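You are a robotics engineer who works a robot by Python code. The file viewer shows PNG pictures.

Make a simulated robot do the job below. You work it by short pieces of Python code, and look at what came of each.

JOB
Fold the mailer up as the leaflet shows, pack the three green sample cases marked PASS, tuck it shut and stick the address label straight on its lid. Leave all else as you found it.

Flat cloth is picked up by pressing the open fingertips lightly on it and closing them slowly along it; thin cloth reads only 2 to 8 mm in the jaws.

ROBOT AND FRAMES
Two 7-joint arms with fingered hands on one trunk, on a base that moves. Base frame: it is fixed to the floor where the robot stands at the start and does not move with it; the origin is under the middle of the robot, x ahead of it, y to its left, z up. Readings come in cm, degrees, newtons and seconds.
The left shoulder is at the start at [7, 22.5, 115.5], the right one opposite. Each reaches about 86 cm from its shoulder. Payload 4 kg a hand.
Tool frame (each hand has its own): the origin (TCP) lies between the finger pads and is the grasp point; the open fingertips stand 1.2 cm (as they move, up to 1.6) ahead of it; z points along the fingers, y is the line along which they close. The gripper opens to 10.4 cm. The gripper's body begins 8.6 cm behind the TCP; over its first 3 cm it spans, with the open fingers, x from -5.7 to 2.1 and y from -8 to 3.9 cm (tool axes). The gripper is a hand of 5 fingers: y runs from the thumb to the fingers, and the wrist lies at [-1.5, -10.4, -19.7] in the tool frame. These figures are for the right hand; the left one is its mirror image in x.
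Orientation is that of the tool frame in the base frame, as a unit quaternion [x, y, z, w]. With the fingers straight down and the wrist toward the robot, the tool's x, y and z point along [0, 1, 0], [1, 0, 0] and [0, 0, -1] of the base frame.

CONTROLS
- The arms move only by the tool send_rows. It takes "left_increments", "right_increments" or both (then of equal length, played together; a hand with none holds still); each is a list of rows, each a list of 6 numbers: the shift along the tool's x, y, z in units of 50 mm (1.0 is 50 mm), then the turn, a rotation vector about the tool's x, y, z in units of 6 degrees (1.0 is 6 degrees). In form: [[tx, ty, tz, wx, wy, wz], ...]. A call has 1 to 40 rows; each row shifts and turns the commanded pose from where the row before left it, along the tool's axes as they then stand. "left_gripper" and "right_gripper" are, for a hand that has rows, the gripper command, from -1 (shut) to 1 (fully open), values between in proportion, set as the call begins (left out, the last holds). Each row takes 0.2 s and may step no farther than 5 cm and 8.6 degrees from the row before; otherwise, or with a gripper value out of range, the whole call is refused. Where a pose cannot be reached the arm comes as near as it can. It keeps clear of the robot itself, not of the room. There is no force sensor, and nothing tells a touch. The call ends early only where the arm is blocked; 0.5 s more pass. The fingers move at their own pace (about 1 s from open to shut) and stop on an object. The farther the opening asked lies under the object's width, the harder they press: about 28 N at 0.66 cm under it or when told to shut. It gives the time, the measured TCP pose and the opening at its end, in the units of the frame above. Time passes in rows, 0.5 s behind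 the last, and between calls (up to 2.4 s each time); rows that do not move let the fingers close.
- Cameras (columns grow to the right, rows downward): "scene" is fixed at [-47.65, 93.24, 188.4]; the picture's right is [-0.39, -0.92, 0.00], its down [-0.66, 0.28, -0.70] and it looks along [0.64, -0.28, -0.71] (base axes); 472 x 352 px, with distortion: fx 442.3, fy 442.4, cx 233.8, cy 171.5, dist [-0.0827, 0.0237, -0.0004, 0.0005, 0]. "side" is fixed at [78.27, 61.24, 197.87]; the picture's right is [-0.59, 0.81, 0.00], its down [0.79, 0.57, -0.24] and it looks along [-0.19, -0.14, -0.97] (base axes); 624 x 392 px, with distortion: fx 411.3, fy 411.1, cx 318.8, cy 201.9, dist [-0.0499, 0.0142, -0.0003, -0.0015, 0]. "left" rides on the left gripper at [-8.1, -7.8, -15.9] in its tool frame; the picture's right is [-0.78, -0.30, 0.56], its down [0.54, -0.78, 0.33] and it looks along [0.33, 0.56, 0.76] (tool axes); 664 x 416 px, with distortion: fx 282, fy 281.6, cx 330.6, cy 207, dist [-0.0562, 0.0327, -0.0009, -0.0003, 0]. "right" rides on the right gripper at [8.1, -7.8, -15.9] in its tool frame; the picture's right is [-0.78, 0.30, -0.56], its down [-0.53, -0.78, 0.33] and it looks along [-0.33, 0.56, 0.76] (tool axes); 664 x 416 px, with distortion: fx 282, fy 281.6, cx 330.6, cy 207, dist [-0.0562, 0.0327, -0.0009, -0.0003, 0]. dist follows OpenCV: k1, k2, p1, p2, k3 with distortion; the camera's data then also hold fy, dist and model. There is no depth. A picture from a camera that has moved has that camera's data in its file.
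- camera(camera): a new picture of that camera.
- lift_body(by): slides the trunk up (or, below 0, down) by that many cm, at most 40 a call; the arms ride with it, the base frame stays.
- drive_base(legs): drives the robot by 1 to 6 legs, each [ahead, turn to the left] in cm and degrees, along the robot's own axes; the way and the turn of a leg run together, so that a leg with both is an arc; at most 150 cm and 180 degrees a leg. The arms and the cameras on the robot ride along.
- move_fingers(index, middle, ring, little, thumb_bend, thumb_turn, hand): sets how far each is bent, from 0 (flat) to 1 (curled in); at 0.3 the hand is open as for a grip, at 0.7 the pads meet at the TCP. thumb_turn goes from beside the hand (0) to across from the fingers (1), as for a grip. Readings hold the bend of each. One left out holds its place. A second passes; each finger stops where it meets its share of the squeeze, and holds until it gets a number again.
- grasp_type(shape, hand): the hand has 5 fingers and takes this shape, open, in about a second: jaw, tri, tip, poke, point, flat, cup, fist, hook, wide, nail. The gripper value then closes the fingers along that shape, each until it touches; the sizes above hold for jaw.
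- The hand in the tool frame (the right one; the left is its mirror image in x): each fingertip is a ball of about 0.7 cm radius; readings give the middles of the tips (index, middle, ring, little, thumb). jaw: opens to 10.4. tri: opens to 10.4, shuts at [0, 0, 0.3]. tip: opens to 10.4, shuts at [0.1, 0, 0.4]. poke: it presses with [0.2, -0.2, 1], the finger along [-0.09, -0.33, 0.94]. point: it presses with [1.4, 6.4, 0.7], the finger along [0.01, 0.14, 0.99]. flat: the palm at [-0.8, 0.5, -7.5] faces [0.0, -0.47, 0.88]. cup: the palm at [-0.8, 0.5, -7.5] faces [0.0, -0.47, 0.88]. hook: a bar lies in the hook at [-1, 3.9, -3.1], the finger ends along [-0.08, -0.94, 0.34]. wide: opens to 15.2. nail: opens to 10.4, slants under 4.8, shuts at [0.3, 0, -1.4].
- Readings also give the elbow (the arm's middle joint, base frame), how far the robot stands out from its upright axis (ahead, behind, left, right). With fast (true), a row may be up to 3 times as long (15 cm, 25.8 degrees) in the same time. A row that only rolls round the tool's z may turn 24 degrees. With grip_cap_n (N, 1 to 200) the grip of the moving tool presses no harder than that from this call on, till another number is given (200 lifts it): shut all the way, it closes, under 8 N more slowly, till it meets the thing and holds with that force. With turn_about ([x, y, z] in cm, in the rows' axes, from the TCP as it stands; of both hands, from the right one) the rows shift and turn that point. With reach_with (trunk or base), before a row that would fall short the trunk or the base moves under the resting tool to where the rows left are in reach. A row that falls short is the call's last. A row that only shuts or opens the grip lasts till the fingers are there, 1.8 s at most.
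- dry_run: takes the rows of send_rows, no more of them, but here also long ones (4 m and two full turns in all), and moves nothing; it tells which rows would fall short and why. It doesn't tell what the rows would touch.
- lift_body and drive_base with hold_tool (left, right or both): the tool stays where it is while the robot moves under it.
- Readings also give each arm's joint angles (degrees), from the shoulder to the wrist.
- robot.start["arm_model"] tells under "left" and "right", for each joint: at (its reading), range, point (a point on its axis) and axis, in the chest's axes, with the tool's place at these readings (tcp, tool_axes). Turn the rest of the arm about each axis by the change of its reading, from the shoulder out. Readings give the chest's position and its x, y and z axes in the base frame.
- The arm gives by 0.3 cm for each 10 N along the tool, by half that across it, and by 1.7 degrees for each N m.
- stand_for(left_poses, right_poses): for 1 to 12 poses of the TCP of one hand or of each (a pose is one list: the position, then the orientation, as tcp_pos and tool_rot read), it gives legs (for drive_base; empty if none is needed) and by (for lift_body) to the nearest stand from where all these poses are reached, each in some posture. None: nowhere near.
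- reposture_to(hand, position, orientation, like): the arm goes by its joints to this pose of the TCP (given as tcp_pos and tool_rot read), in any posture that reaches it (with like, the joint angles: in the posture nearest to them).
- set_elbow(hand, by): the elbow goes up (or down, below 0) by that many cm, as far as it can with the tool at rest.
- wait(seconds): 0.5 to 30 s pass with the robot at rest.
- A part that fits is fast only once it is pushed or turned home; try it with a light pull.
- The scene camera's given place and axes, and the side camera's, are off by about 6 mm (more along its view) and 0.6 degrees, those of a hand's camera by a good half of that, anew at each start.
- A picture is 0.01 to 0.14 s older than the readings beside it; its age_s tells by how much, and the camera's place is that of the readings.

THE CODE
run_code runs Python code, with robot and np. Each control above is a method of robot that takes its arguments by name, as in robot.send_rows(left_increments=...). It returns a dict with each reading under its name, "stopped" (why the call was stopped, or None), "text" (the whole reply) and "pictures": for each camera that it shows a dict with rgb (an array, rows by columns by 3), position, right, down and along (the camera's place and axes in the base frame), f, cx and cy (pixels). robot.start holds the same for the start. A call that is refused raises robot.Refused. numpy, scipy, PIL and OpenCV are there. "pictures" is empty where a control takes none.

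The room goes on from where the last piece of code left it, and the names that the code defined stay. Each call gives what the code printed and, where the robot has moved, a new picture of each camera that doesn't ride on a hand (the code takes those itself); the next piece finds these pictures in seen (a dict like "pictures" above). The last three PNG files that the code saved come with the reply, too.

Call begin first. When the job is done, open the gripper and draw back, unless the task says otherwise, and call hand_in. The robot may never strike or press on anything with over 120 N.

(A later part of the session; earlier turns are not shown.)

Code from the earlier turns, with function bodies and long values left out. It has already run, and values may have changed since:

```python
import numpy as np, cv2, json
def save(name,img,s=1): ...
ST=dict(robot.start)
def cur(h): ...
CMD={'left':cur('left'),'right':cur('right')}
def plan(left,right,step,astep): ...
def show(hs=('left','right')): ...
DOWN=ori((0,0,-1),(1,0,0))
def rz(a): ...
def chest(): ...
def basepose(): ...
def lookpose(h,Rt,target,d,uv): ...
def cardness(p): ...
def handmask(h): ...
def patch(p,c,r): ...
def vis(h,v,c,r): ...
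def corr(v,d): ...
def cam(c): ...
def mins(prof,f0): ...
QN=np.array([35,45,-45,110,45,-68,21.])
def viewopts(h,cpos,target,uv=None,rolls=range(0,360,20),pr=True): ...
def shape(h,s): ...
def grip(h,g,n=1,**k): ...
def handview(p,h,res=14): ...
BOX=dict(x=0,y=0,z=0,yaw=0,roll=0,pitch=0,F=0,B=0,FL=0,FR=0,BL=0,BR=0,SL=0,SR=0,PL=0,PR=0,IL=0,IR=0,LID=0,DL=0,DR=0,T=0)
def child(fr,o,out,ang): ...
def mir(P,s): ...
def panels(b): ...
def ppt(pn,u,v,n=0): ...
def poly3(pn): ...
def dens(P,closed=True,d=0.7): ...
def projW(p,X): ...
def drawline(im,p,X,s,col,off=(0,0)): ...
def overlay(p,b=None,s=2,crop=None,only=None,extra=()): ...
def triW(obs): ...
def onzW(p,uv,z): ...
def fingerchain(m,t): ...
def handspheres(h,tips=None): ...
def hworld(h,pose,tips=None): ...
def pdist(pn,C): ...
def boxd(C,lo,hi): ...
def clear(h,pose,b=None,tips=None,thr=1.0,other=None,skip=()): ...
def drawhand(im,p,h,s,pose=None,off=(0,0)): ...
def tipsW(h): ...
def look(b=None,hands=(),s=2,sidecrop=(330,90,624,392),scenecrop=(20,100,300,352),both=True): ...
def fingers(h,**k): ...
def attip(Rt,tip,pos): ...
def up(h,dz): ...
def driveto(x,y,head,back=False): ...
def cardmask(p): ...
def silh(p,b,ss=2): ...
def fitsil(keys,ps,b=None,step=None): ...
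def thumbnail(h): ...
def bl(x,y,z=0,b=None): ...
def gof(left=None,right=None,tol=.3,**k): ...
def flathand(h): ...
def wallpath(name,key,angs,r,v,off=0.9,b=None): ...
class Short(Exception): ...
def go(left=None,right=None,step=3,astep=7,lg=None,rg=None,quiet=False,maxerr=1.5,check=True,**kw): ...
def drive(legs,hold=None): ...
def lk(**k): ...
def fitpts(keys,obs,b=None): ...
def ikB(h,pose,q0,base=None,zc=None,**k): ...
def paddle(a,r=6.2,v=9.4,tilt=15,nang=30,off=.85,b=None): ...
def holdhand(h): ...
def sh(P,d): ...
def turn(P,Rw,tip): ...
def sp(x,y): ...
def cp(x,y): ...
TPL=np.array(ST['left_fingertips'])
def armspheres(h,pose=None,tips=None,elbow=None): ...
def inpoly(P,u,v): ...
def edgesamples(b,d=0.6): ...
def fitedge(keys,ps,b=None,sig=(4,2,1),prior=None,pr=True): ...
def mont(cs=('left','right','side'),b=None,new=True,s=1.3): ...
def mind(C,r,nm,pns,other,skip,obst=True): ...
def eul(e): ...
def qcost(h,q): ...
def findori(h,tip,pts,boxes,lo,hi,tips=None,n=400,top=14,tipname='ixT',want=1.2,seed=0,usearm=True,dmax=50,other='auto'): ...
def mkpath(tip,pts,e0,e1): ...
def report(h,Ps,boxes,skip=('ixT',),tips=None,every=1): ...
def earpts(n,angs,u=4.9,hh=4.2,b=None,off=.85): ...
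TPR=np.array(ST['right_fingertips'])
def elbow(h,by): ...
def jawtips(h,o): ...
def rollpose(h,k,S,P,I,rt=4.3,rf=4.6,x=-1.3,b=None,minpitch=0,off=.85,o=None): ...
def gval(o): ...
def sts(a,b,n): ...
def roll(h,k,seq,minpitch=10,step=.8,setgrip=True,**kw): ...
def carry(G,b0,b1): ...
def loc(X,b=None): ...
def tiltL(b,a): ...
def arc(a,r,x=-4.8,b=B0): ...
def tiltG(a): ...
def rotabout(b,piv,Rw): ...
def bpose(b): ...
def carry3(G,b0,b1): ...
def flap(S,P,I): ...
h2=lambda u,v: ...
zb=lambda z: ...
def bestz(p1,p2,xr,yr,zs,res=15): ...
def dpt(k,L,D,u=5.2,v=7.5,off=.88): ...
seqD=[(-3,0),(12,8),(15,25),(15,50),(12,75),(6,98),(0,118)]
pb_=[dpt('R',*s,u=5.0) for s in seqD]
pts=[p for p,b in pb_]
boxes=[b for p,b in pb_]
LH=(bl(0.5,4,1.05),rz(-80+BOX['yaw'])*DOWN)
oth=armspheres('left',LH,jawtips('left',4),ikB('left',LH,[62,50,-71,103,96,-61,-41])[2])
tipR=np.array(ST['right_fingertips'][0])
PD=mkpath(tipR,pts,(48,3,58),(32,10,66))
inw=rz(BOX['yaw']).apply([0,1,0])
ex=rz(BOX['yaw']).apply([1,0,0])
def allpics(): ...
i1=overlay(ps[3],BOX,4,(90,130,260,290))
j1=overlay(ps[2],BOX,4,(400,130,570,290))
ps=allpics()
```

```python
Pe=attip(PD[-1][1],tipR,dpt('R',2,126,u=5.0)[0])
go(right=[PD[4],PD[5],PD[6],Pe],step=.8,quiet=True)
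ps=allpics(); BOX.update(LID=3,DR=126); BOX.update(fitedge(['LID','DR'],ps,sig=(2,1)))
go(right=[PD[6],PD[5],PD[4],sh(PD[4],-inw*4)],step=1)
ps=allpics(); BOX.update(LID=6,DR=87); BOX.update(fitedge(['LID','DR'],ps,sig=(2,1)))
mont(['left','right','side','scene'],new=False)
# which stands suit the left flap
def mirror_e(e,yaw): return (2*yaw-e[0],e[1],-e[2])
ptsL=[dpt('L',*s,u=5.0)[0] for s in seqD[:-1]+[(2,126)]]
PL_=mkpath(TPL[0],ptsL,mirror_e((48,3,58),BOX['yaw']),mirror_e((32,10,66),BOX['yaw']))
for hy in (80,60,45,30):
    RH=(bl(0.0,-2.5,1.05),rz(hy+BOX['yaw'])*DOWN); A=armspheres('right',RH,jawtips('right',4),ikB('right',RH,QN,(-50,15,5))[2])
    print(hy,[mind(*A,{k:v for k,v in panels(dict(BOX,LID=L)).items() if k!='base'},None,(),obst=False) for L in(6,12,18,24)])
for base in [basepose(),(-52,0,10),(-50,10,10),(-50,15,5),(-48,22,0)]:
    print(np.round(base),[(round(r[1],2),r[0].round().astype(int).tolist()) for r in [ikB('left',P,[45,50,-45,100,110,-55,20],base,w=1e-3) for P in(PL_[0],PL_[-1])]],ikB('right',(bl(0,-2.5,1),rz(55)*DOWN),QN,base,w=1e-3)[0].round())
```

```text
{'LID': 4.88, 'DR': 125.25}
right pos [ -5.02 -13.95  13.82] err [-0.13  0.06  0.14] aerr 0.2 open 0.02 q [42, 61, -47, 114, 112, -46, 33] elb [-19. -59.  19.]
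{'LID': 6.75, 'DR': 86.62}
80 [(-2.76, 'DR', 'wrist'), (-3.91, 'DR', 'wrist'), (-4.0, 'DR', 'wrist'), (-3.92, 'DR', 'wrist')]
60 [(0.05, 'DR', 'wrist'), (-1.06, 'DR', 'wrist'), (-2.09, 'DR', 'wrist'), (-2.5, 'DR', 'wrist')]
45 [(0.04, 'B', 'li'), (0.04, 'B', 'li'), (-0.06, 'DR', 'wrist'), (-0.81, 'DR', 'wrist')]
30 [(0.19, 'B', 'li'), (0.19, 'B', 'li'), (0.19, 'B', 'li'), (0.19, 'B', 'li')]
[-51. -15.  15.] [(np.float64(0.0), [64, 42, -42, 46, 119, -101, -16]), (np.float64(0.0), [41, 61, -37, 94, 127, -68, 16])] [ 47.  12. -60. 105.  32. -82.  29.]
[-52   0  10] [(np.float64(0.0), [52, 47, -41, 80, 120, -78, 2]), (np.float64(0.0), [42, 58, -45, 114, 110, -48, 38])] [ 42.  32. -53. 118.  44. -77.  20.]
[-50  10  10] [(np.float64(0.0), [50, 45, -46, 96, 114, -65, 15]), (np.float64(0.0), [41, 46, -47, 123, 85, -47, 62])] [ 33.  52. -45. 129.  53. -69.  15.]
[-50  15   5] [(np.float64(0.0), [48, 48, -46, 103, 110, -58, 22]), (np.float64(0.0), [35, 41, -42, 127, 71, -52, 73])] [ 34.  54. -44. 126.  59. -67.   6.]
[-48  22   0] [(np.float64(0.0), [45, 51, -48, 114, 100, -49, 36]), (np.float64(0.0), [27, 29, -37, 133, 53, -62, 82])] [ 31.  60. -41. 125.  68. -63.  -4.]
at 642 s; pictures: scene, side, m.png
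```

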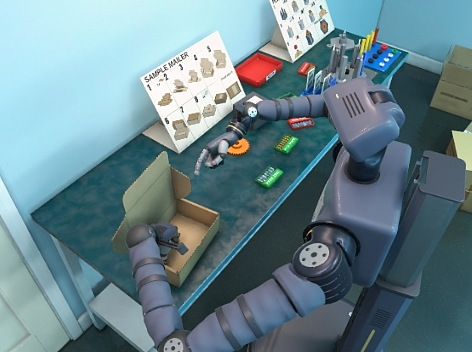

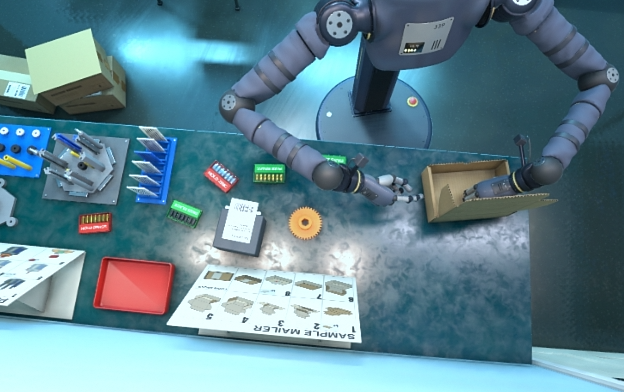

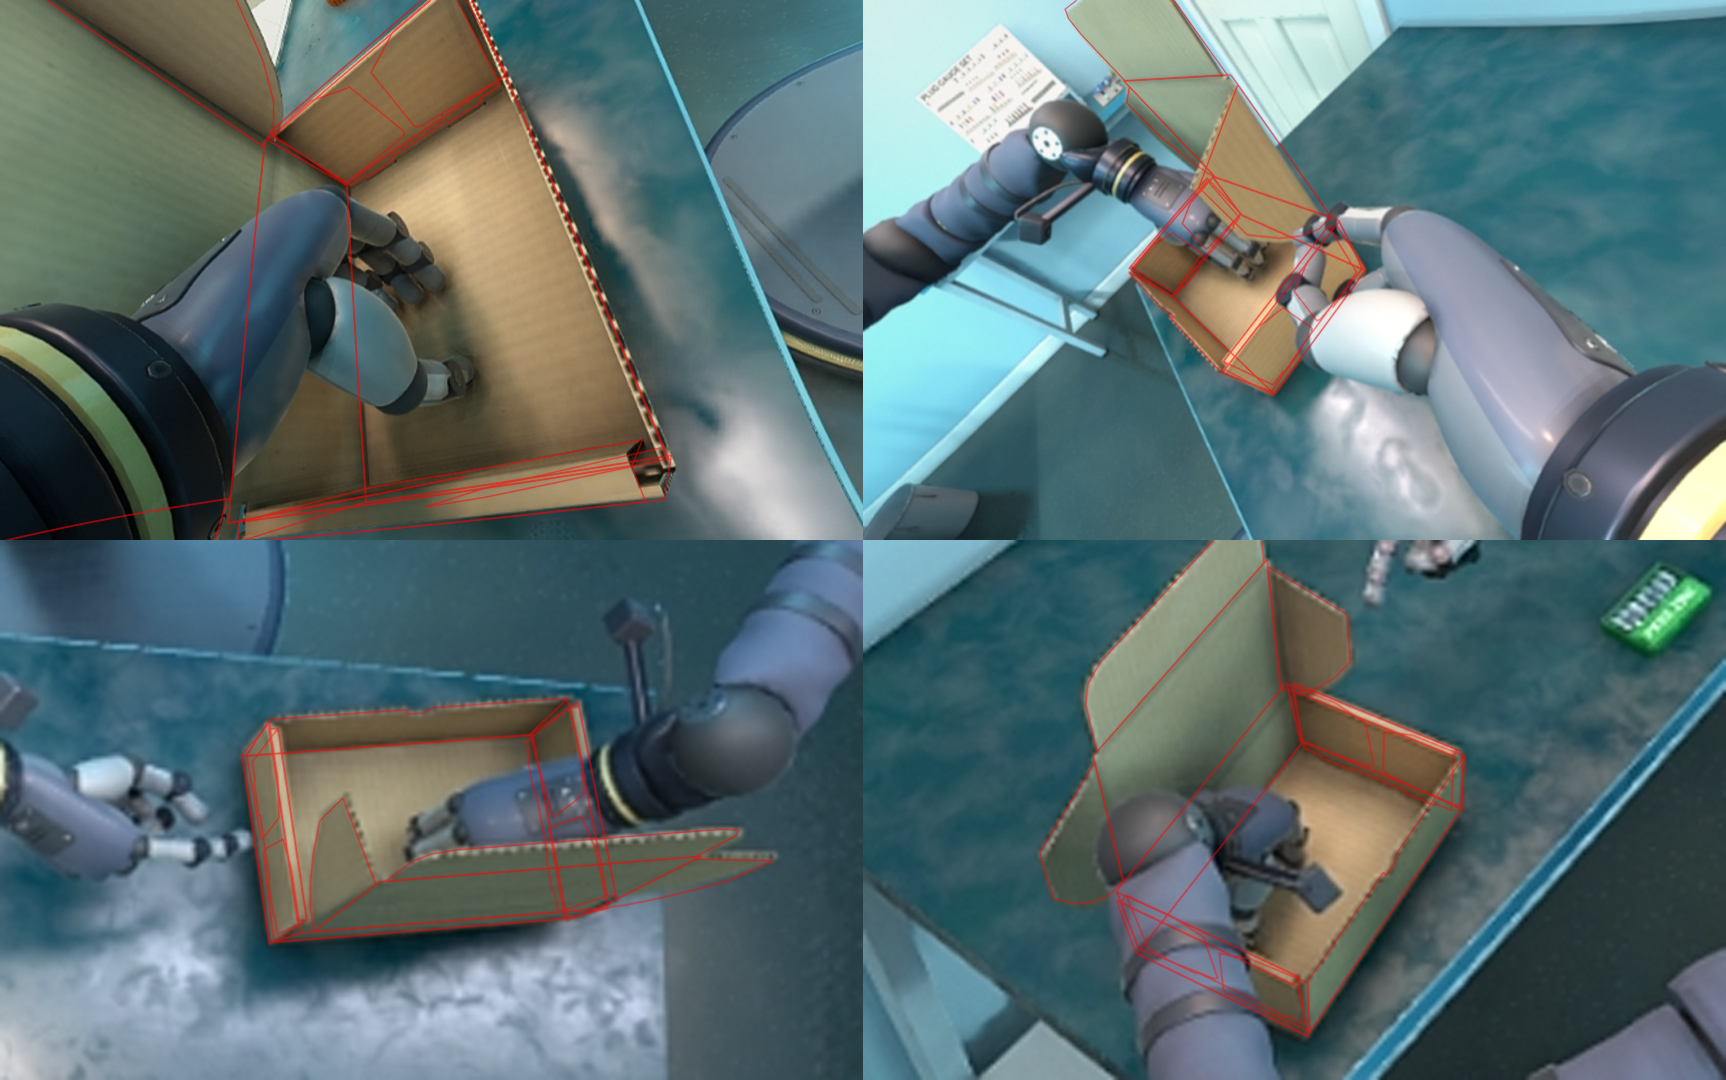

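```python
go(left=[sh(LH,(0,0,2)),sh(LH,-2*ex+(0,0,9)),sh(LH,-9*ex+inw*3+(0,0,14))],right=[sh(CMD['right'],-inw*3-ex*3)],step=1.5)
shape('right','jaw'); grip('right',gval(4),3)
shape('left','point'); grip('left',-1,3); tipL=np.array(ST['left_fingertips'][0]); print(np.array(ST['left_fingertips']))
RH=(bl(-1.0,-1.5,1.05),rz(50+BOX['yaw'])*DOWN); A=armspheres('right',RH,jawtips('right',4),ikB('right',RH,[47,30,-60,105,40,-80,29])[2])
print([mind(*A,{k:v for k,v in panels(dict(BOX,LID=L)).items() if k!='base'},None,(),obst=False) for L in(6,12,18,24,30)])
seqL=[(-2,0),(12,8),(16,25),(17,50),(13,75),(7,98),(4,115),(3,125)]
pb_=[dpt('L',*s,u=5.0) for s in seqL]; ptsL=[p for p,b in pb_]; boxesL=[b for p,b in pb_]
e0,e1=findori('left',tipL,ptsL,boxesL,(-60,-30,-80),(20,25,-30),tips=TPL,n=500,top=40,want=.6,dmax=30,other=A)
```

```text
left pos [-14.95  11.58  14.85] err [ 0.15 -0.11 -0.2 ] aerr 0.3 open 4.01 q [74, 63, -64, 120, 108, -72, -30] elb [-41.  40.  27.]
right pos [ -7.38 -17.34  13.82] err [-0.04  0.13  0.14] aerr 0.2 open 0.02 q [36, 69, -43, 120, 118, -44, 28] elb [-22. -63.  21.]
[[-1.37  6.3   0.  ]
 [ 1.01 -0.73 -5.74]
 [ 2.46 -0.95 -6.28]
 [ 3.73 -0.96 -6.73]
 [-1.81  3.1  -2.66]]
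[(1.09, 'B', 'li'), (1.09, 'B', 'li'), (0.62, 'DR', 'wrist'), (-0.04, 'DR', 'wrist'), (-0.28, 'DR', 'wrist')]
(np.float64(0.43), np.float64(0.03), array([ -5.,  16., -51.]), array([ -4.,  17., -39.]), [[47, 46, -19, 80, 96, -93, 22], [35, 54, -13, 103, 97, -89, 31], [43, 49, -20, 106, 90, -91, 38]])
(np.float64(0.47), np.float64(0.03), array([  8.,  15., -60.]), array([  6.,  25., -55.]), [[31, 49, -10, 94, 97, -77, 38], [21, 56, -5, 109, 99, -77, 48], [34, 51, -15, 109, 94, -83, 57]])
(np.float64(0.48), np.float64(0.02), array([ -3.,  16., -46.]), array([-11.,  19., -44.]), [[48, 47, -20, 83, 94, -92, 25], [38, 54, -16, 100, 99, -91, 29], [45, 48, -22, 98, 96, -94, 32]])
(np.float64(0.48), np.float64(0.03), array([  4.,  21., -67.]), array([  6.,  19., -54.]), [[35, 47, -11, 87, 101, -82, 39], [20, 54, -3, 108, 100, -78, 46], [29, 51, -11, 112, 91, -80, 53]])
at 651 s; pictures: scene, side
```

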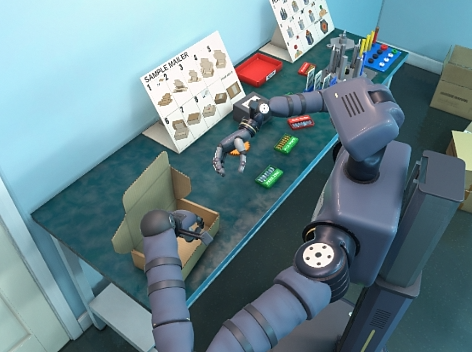

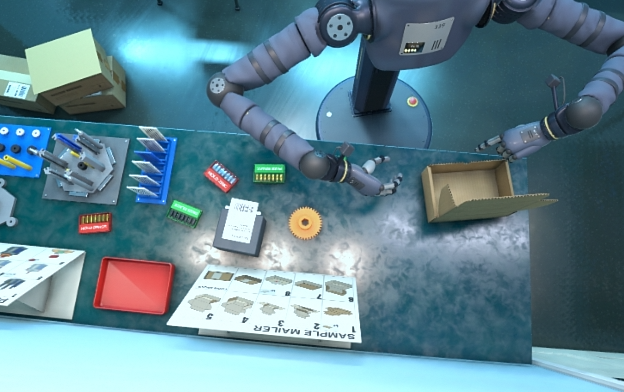

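```python
def pathchk(h,Ps,b=None,tips=None,skip=(),other=None):
    b=BOX if b is None else b; path=plan(Ps if h=='left' else None,Ps if h=='right' else None,1.5,5)[h]; pn=panels(b)
    r=[mind(*hworld(h,P,tips),pn,other,skip) for P in path]; i=int(np.argmin([x[0] for x in r])); print(h,'min',r[i],'at',i,'of',len(r)); return r[i][0]
PL_=mkpath(tipL,ptsL,(-10,12,-58),(-8,14,-56))
print([mind(*hworld('left',P),panels(b),A,('ixT',)) for P,b in zip(PL_,boxesL)])
pl=[attip(PL_[0][1],tipL,bl(-3,22,17)),attip(PL_[0][1],tipL,bl(10.5,22,15)),sh(PL_[0],ex*.5)]
pr=[sh(RH,-6*ex-inw*8+(0,0,12)),sh(RH,-3*ex+(0,0,11)),sh(RH,-1*ex+(0,0,5)),sh(RH,(0,0,1))]
c1=pathchk('left',pl); c2=pathchk('right',pr,skip=('ixT','miT','thT','riT'))
if c1>.5 and c2>.8:
    gof(left=pl[:2]); go(right=pr,step=2); go(right=sh(RH,(0,0,-.55)),step=.5); gof(left=pl[2],step=1.5)
    mont(['left','right','side','scene'])
```

```text
[(0.46, 'DL', 'ix'), (0.67, 'DL', 'ix'), (0.86, 'DL', 'ix'), (0.97, 'DL', 'ix'), (0.91, 'DL', 'ix'), (0.75, 'DL', 'ix'), (0.58, 'DL', 'ix'), (0.47, 'DL', 'ix')]
left min (0.82, 'DL', 'thT') at 32 of 33
right min (0.25, 'DR', 'li') at 11 of 28
at 651 s; pictures: none, as the robot has not moved
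```

```python
pr=[sh(RH,-9*ex-inw*11+(0,0,12)),sh(RH,-6*ex+(0,0,11)),sh(RH,-2.5*ex+(0,0,8.5)),sh(RH,-1*ex+(0,0,4)),sh(RH,(0,0,1))]
c2=pathchk('right',pr[:-1]); c3=pathchk('right',pr,skip=('ixT','miT','thT','riT'))
if c2>.7:
    gof(left=pl[:2]); go(right=pr,step=2); go(right=sh(RH,(0,0,-.55)),step=.5); gof(left=pl[2],step=1.5)
    mont(['left','right','side','scene'])
```

```text
right min (2.16, 'F', 'th') at 27 of 29
right min (1.28, 'B', 'li') at 31 of 32
left pos [-5.02 31.33 15.15] err [ 0.04 -0.14 -0.02] aerr 0.2 open 0.04 q [71, 59, -66, 59, 135, -83, -3] elb [-39.  39.  26.]
right pos [-6.39  4.74  2.19] err [-0.09  0.19  0.14] aerr 0.5 open 3.94 q [66, 18, -79, 106, 44, -70, 42] elb [ -8. -36.  18.]
right pos [-6.32  4.8   1.22] err [-0.02  0.24  0.72] aerr 0.4 open 3.98 q [65, 18, -80, 104, 43, -68, 41] elb [ -8. -36.  17.]
left pos [-4.14 24.78 14.69] err [-0.05 -0.11  0.02] aerr 0.3 open 0.04 q [68, 60, -65, 73, 133, -72, 4] elb [-40.  39.  25.]
at 663 s; pictures: scene, side, m.png
```

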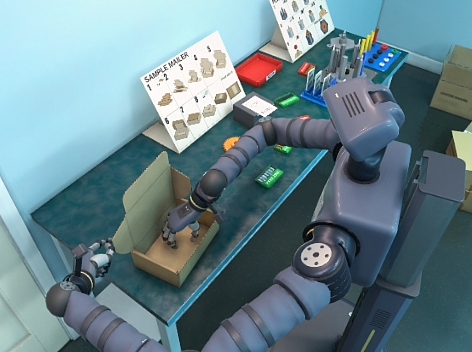

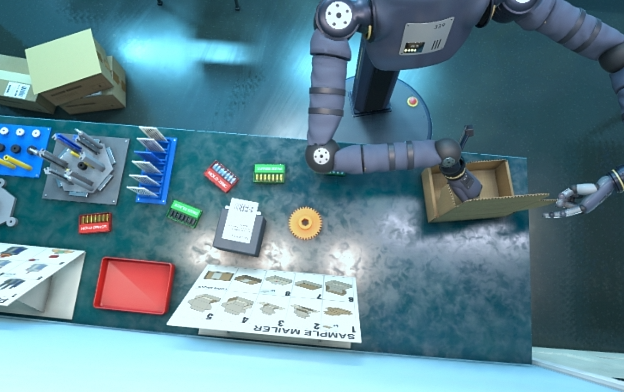

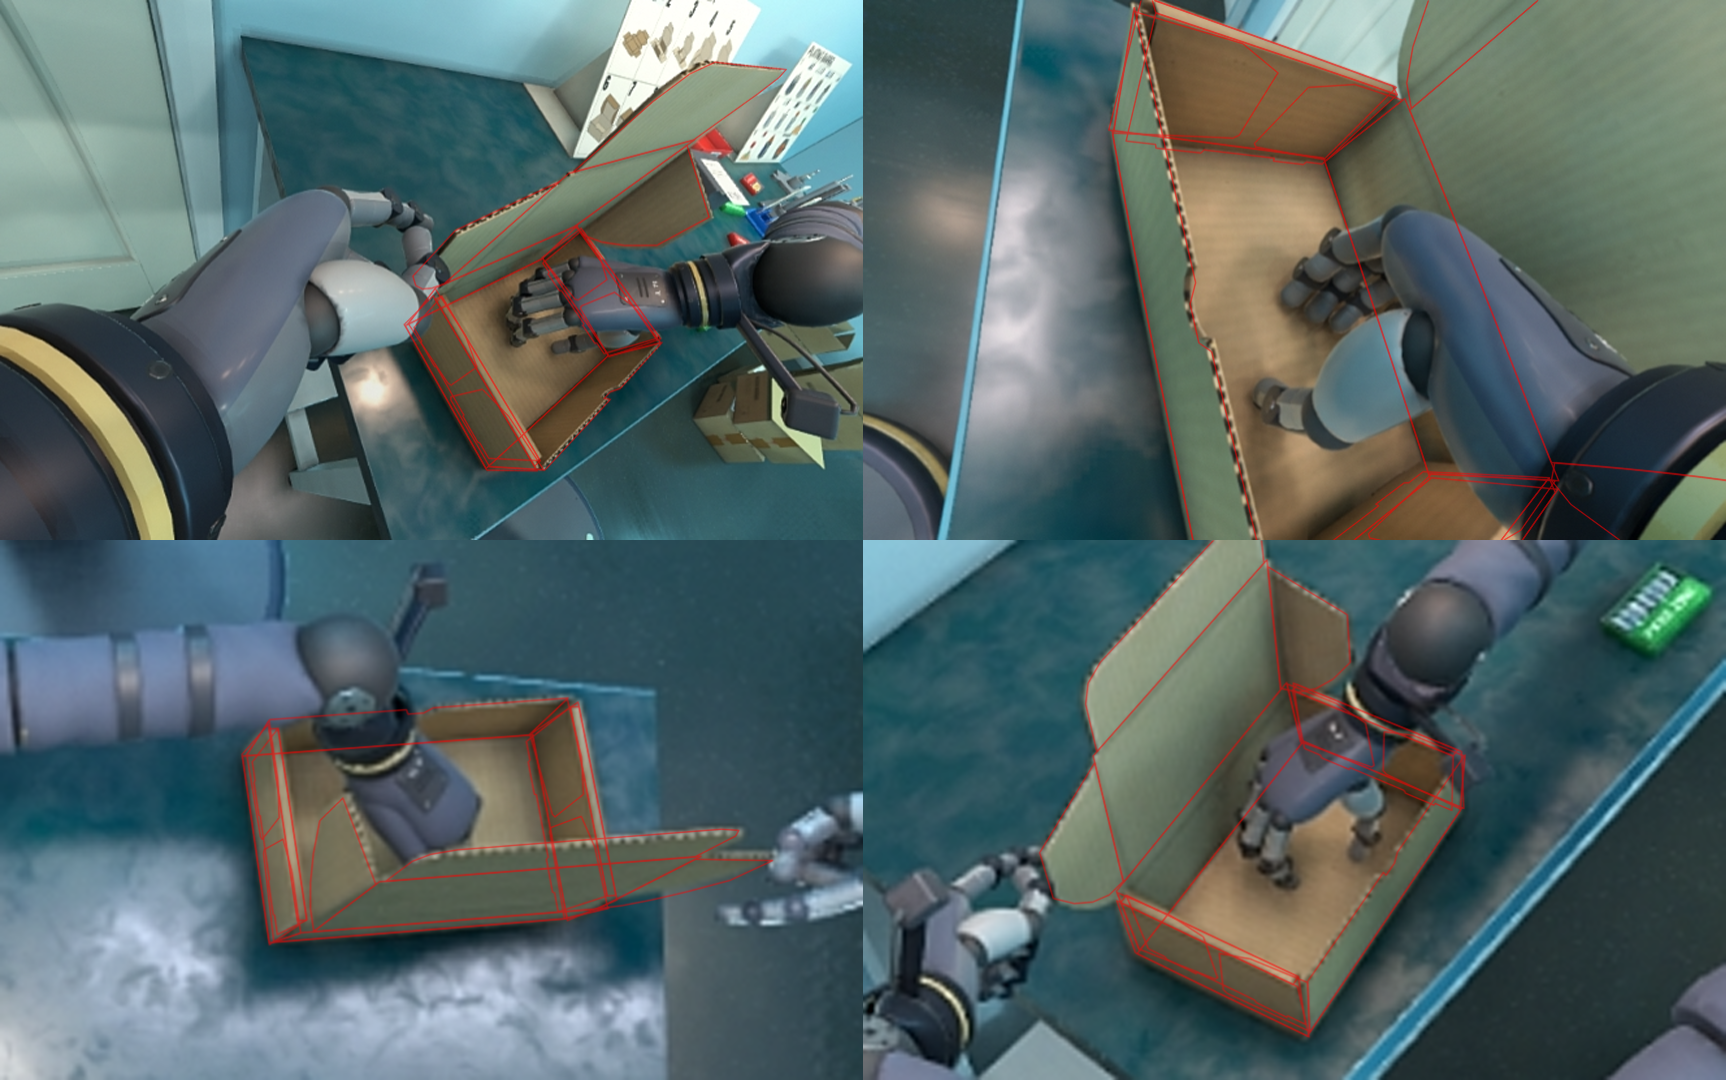

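```python
go(left=PL_[:4],step=.8)
ps=allpics(); BOX.update(LID=18,DL=50)
BOX.update(fitedge(['LID','DL'],ps,sig=(4,2,1)))
mont(['left','right','side','scene'],new=False)
```

```text
left pos [-10.89  22.46  14.21] err [-0.02 -0.08  0.07] aerr 0.8 open 9.61 q [64, 74, -67, 93, 136, -63, 8] elb [-47.  41.  27.]
{'LID': 22.88, 'DL': 75.12}
at 666 s; pictures: scene, side, m.png
```

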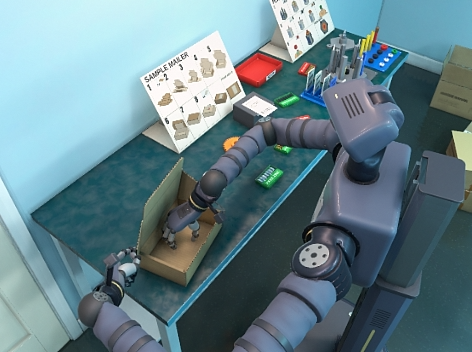

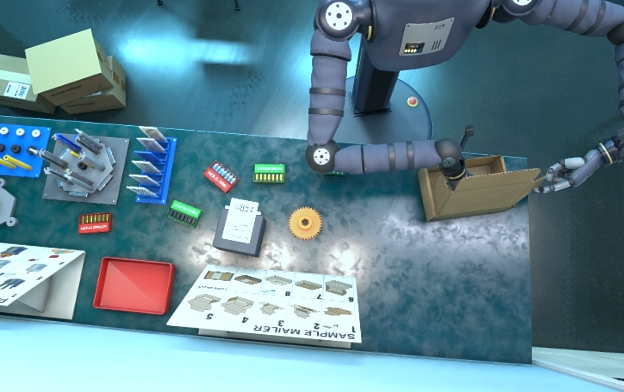

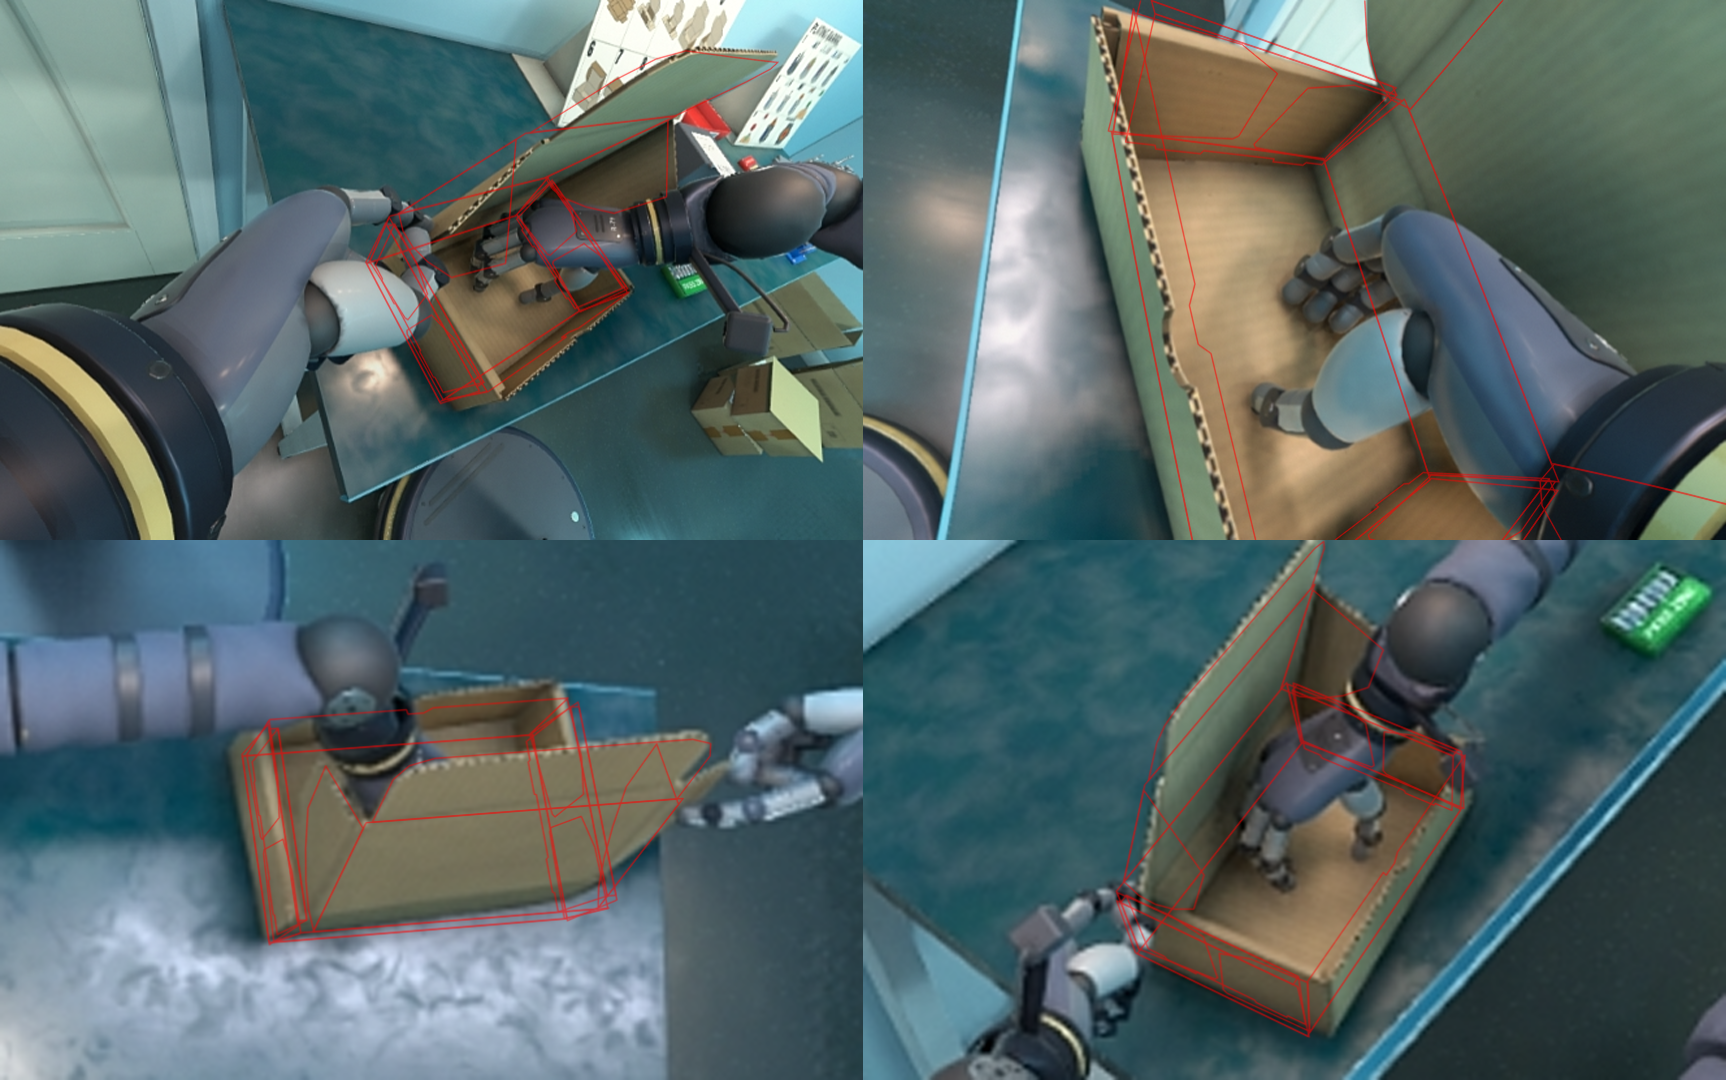

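```python
b=dict(BOX,x=-6.2,y=5.3,yaw=13,LID=22,DL=20); b.update(fitedge(['x','y','yaw'],ps,b,sig=(3,1.5)));b.update(fitedge(['LID','DL'],ps,b,sig=(4,2))); b.update(fitedge(['x','y','yaw','LID','DL','DR','B'],ps,b,sig=(1.5,1)))
BOX.update(b); mont(['left','right','side','scene'],new=False)
print(clear('left',cur('left'),BOX,thr=2),clear('right',cur('right'),BOX,thr=1.5)); pn=panels(BOX)['DL']; T_=tipsW('left')-pn[0][0]; print((T_@np.array(pn[0][1:]).T).round(1)); show()
```

```text
{'x': -6.2, 'y': 5.41, 'yaw': 12.4}
{'LID': 20.5, 'DL': 29.75}
{'x': -6.35, 'y': 5.3, 'yaw': 12.15, 'LID': 19.75, 'DL': 29.0, 'DR': 77.43, 'B': 84.64}
{'DL': ('ixT', 0.2)} {'table': ('miT', 0.4), 'base': ('miT', 0.2), 'B': ('li', 0.3), 'LID': ('li', 0.7), 'DR': ('wrist', 1.4)}
[[  4.6  -7.5  -0.9]
 [ 13.2 -10.9  -2. ]
 [ 14.4 -10.   -2.5]
 [ 15.2  -9.3  -3. ]
 [  7.7 -10.1  -1.4]]
left pos [-10.89  22.46  14.21] err [-0.02 -0.08  0.07] aerr 0.8 open 9.61 q [64, 74, -67, 93, 136, -63, 8] elb [-47.  41.  27.]
right pos [-6.31  4.85  1.23] err [-0.01  0.3   0.73] aerr 0.6 open 4.17 q [65, 18, -80, 105, 43, -68, 41] elb [ -8. -36.  18.]
at 666 s; pictures: m.png
```

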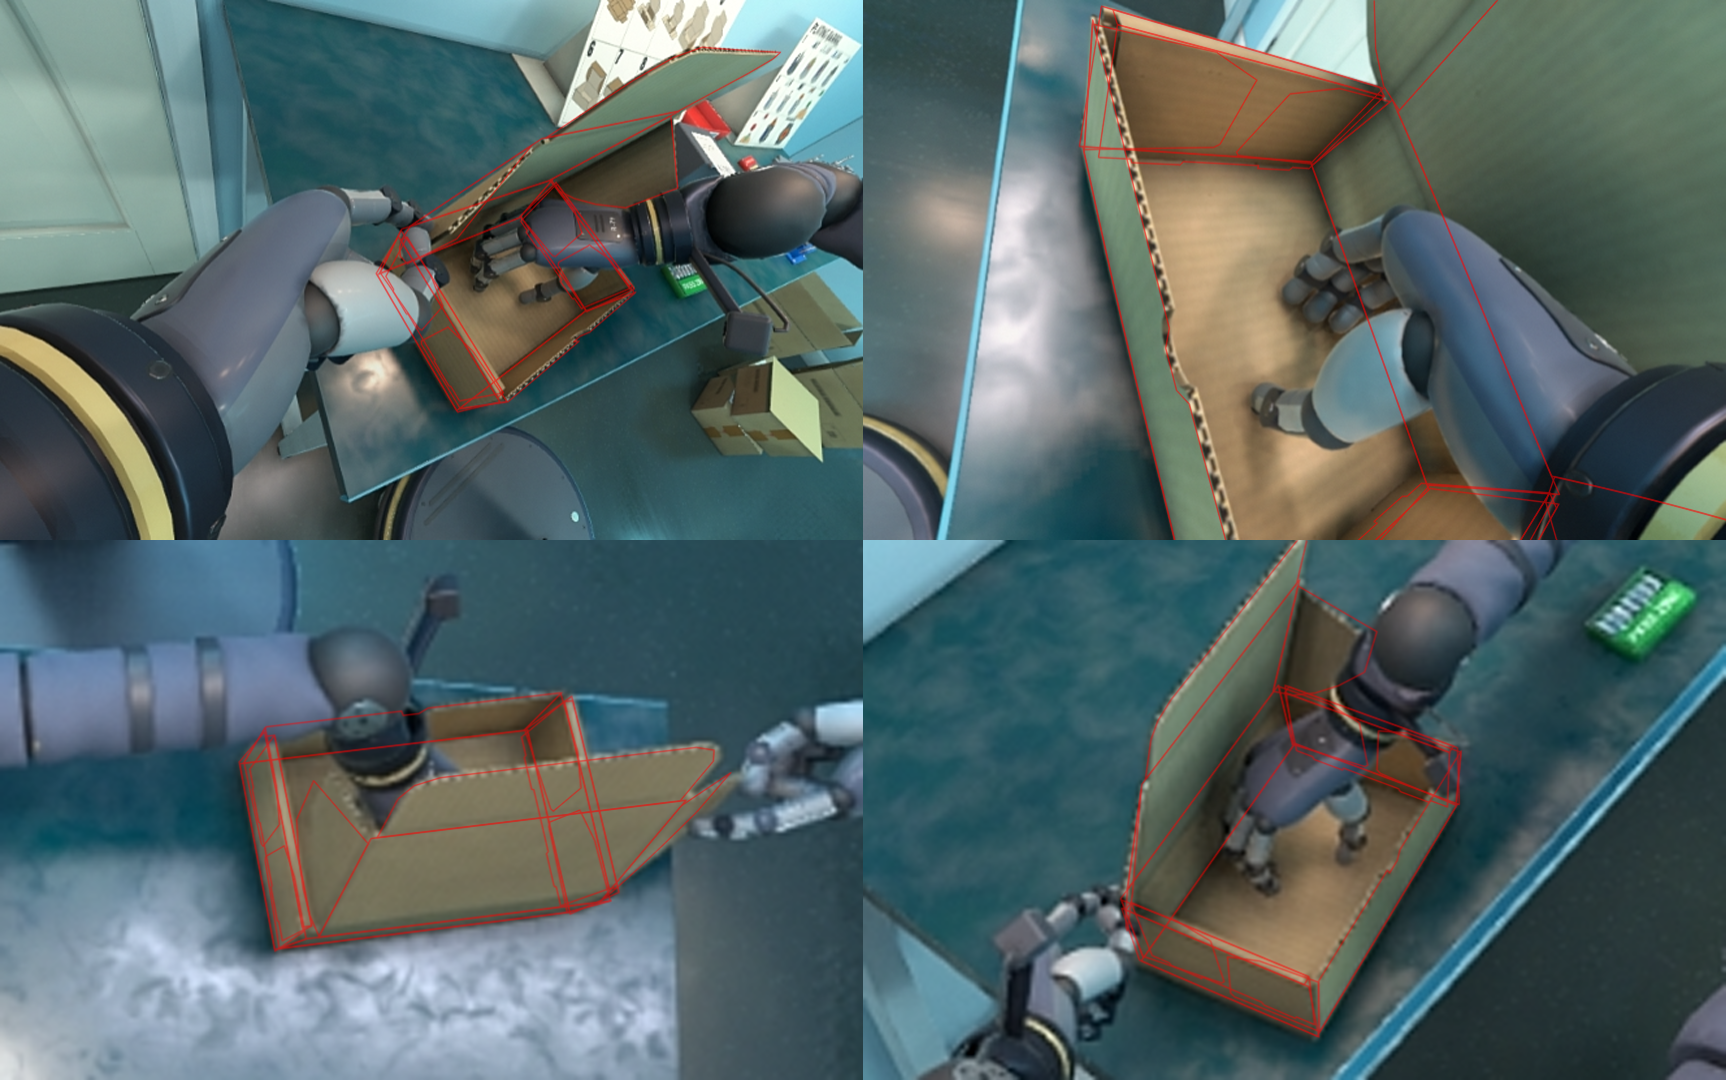

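```python
BOX['DR']=86.6
ex=rz(BOX['yaw']).apply([1,0,0]); inw=rz(BOX['yaw']).apply([0,1,0])
go(right=up('right',-.2),quiet=True)
seqL=[(20,40),(19,55),(14,78),(8,98),(6,115),(5,125)]
pb_=[dpt('L',*s,u=4.9) for s in seqL]; ptsL=[p for p,b in pb_]; boxesL=[b for p,b in pb_]
PL_=mkpath(tipL,ptsL,(-14,11,-58),(-8,14,-58))
print([mind(*hworld('left',P),panels(b),armspheres('right'),('ixT',)) for P,b in zip(PL_,boxesL)])
go(left=PL_[:4],step=.6)
ps=allpics(); BOX.update(LID=8,DL=98); BOX.update(fitedge(['LID','DL'],ps,sig=(3,1.5))); BOX.update(fitedge(['x','y','yaw','LID','DL'],ps,sig=(1.5,1)))
mont(['left','right','side','scene'],new=False)
```

```text
[(0.81, 'DL', 'ix'), (0.83, 'DL', 'ix'), (0.79, 'DL', 'ix'), (0.7, 'DL', 'ix'), (0.58, 'DL', 'ix'), (0.51, 'DL', 'ix')]
left pos [-12.19  17.95  14.73] err [-0.1  -0.1   0.04] aerr 0.6 open 9.61 q [63, 74, -66, 102, 134, -58, 13] elb [-48.  41.  27.]
{'LID': 11.38, 'DL': 98.56}
{'x': -6.35, 'y': 5.17, 'yaw': 12.45, 'LID': 11.38, 'DL': 98.56}
at 670 s; pictures: scene, side, m.png
```

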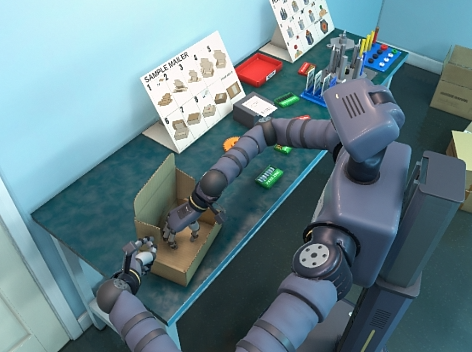

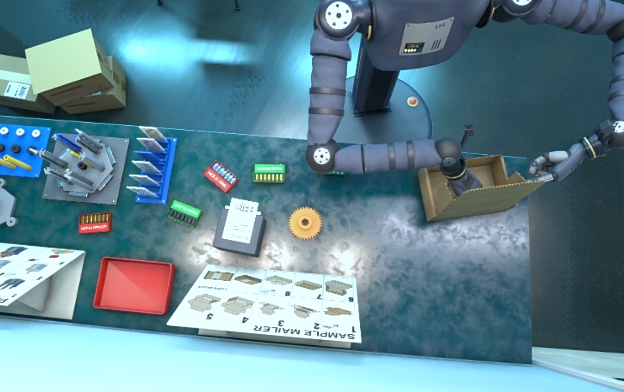

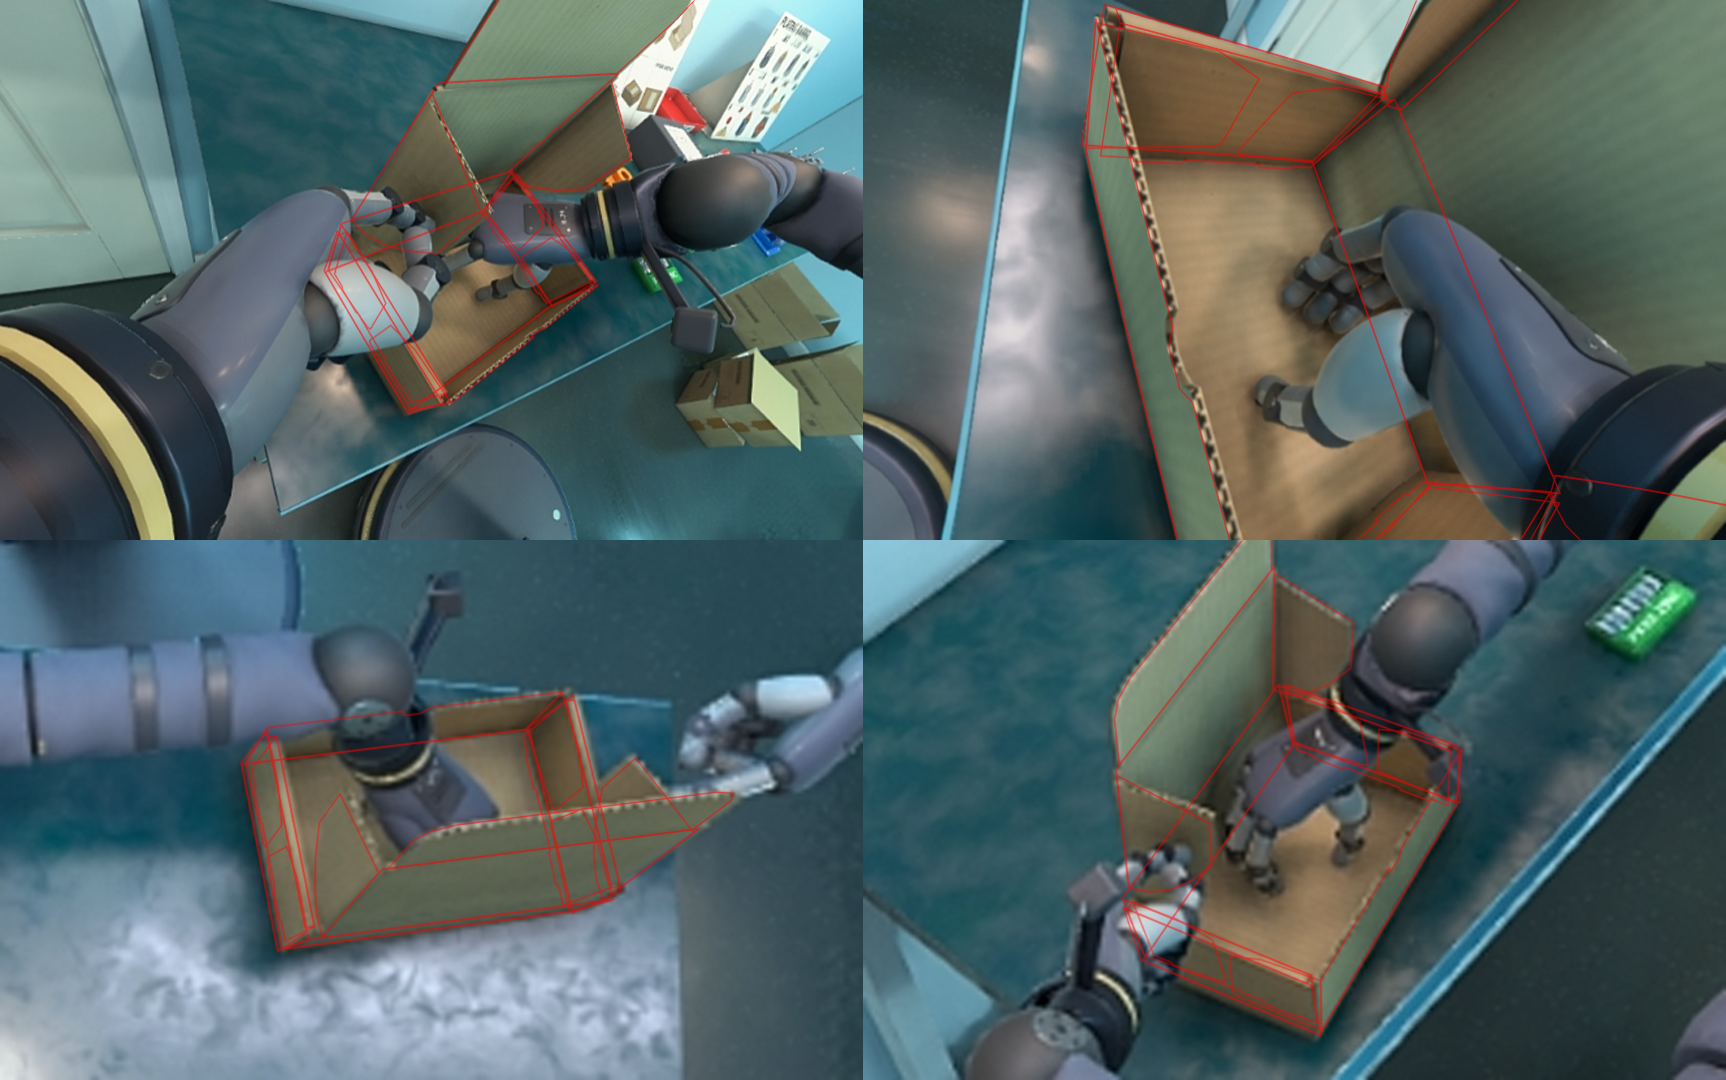

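```python
go(left=PL_[4:],step=.6)
ps=allpics(); BOX.update(LID=7,DL=124); BOX.update(fitedge(['LID','DL'],ps,sig=(3,1.5,1)))
go(left=[PL_[4],PL_[3],PL_[2],sh(PL_[2],inw*4)],step=1)
ps=allpics(); BOX.update(LID=8,DL=86); BOX.update(fitedge(['LID','DL'],ps,sig=(3,1.5))); BOX.update(fitedge(['x','y','yaw','LID','DL','DR'],ps,sig=(1.5,1)))
mont(['left','right','side','scene'],new=False)
```

```text
left pos [-10.77  15.64  15.09] err [ 0.08 -0.09 -0.  ] aerr 0.3 open 9.61 q [65, 72, -67, 105, 129, -55, 21] elb [-47.  41.  26.]
{'LID': 5.88, 'DL': 113.31}
left pos [-13.58  23.58  14.03] err [ 0.02 -0.07 -0.06] aerr 0.4 open 0.0 q [62, 77, -66, 94, 139, -66, 2] elb [-49.  41.  27.]
{'LID': 6.88, 'DL': 88.81}
{'x': -6.46, 'y': 5.45, 'yaw': 12.55, 'LID': 6.88, 'DL': 90.69, 'DR': 92.22}
at 675 s; pictures: scene, side, m.png
```

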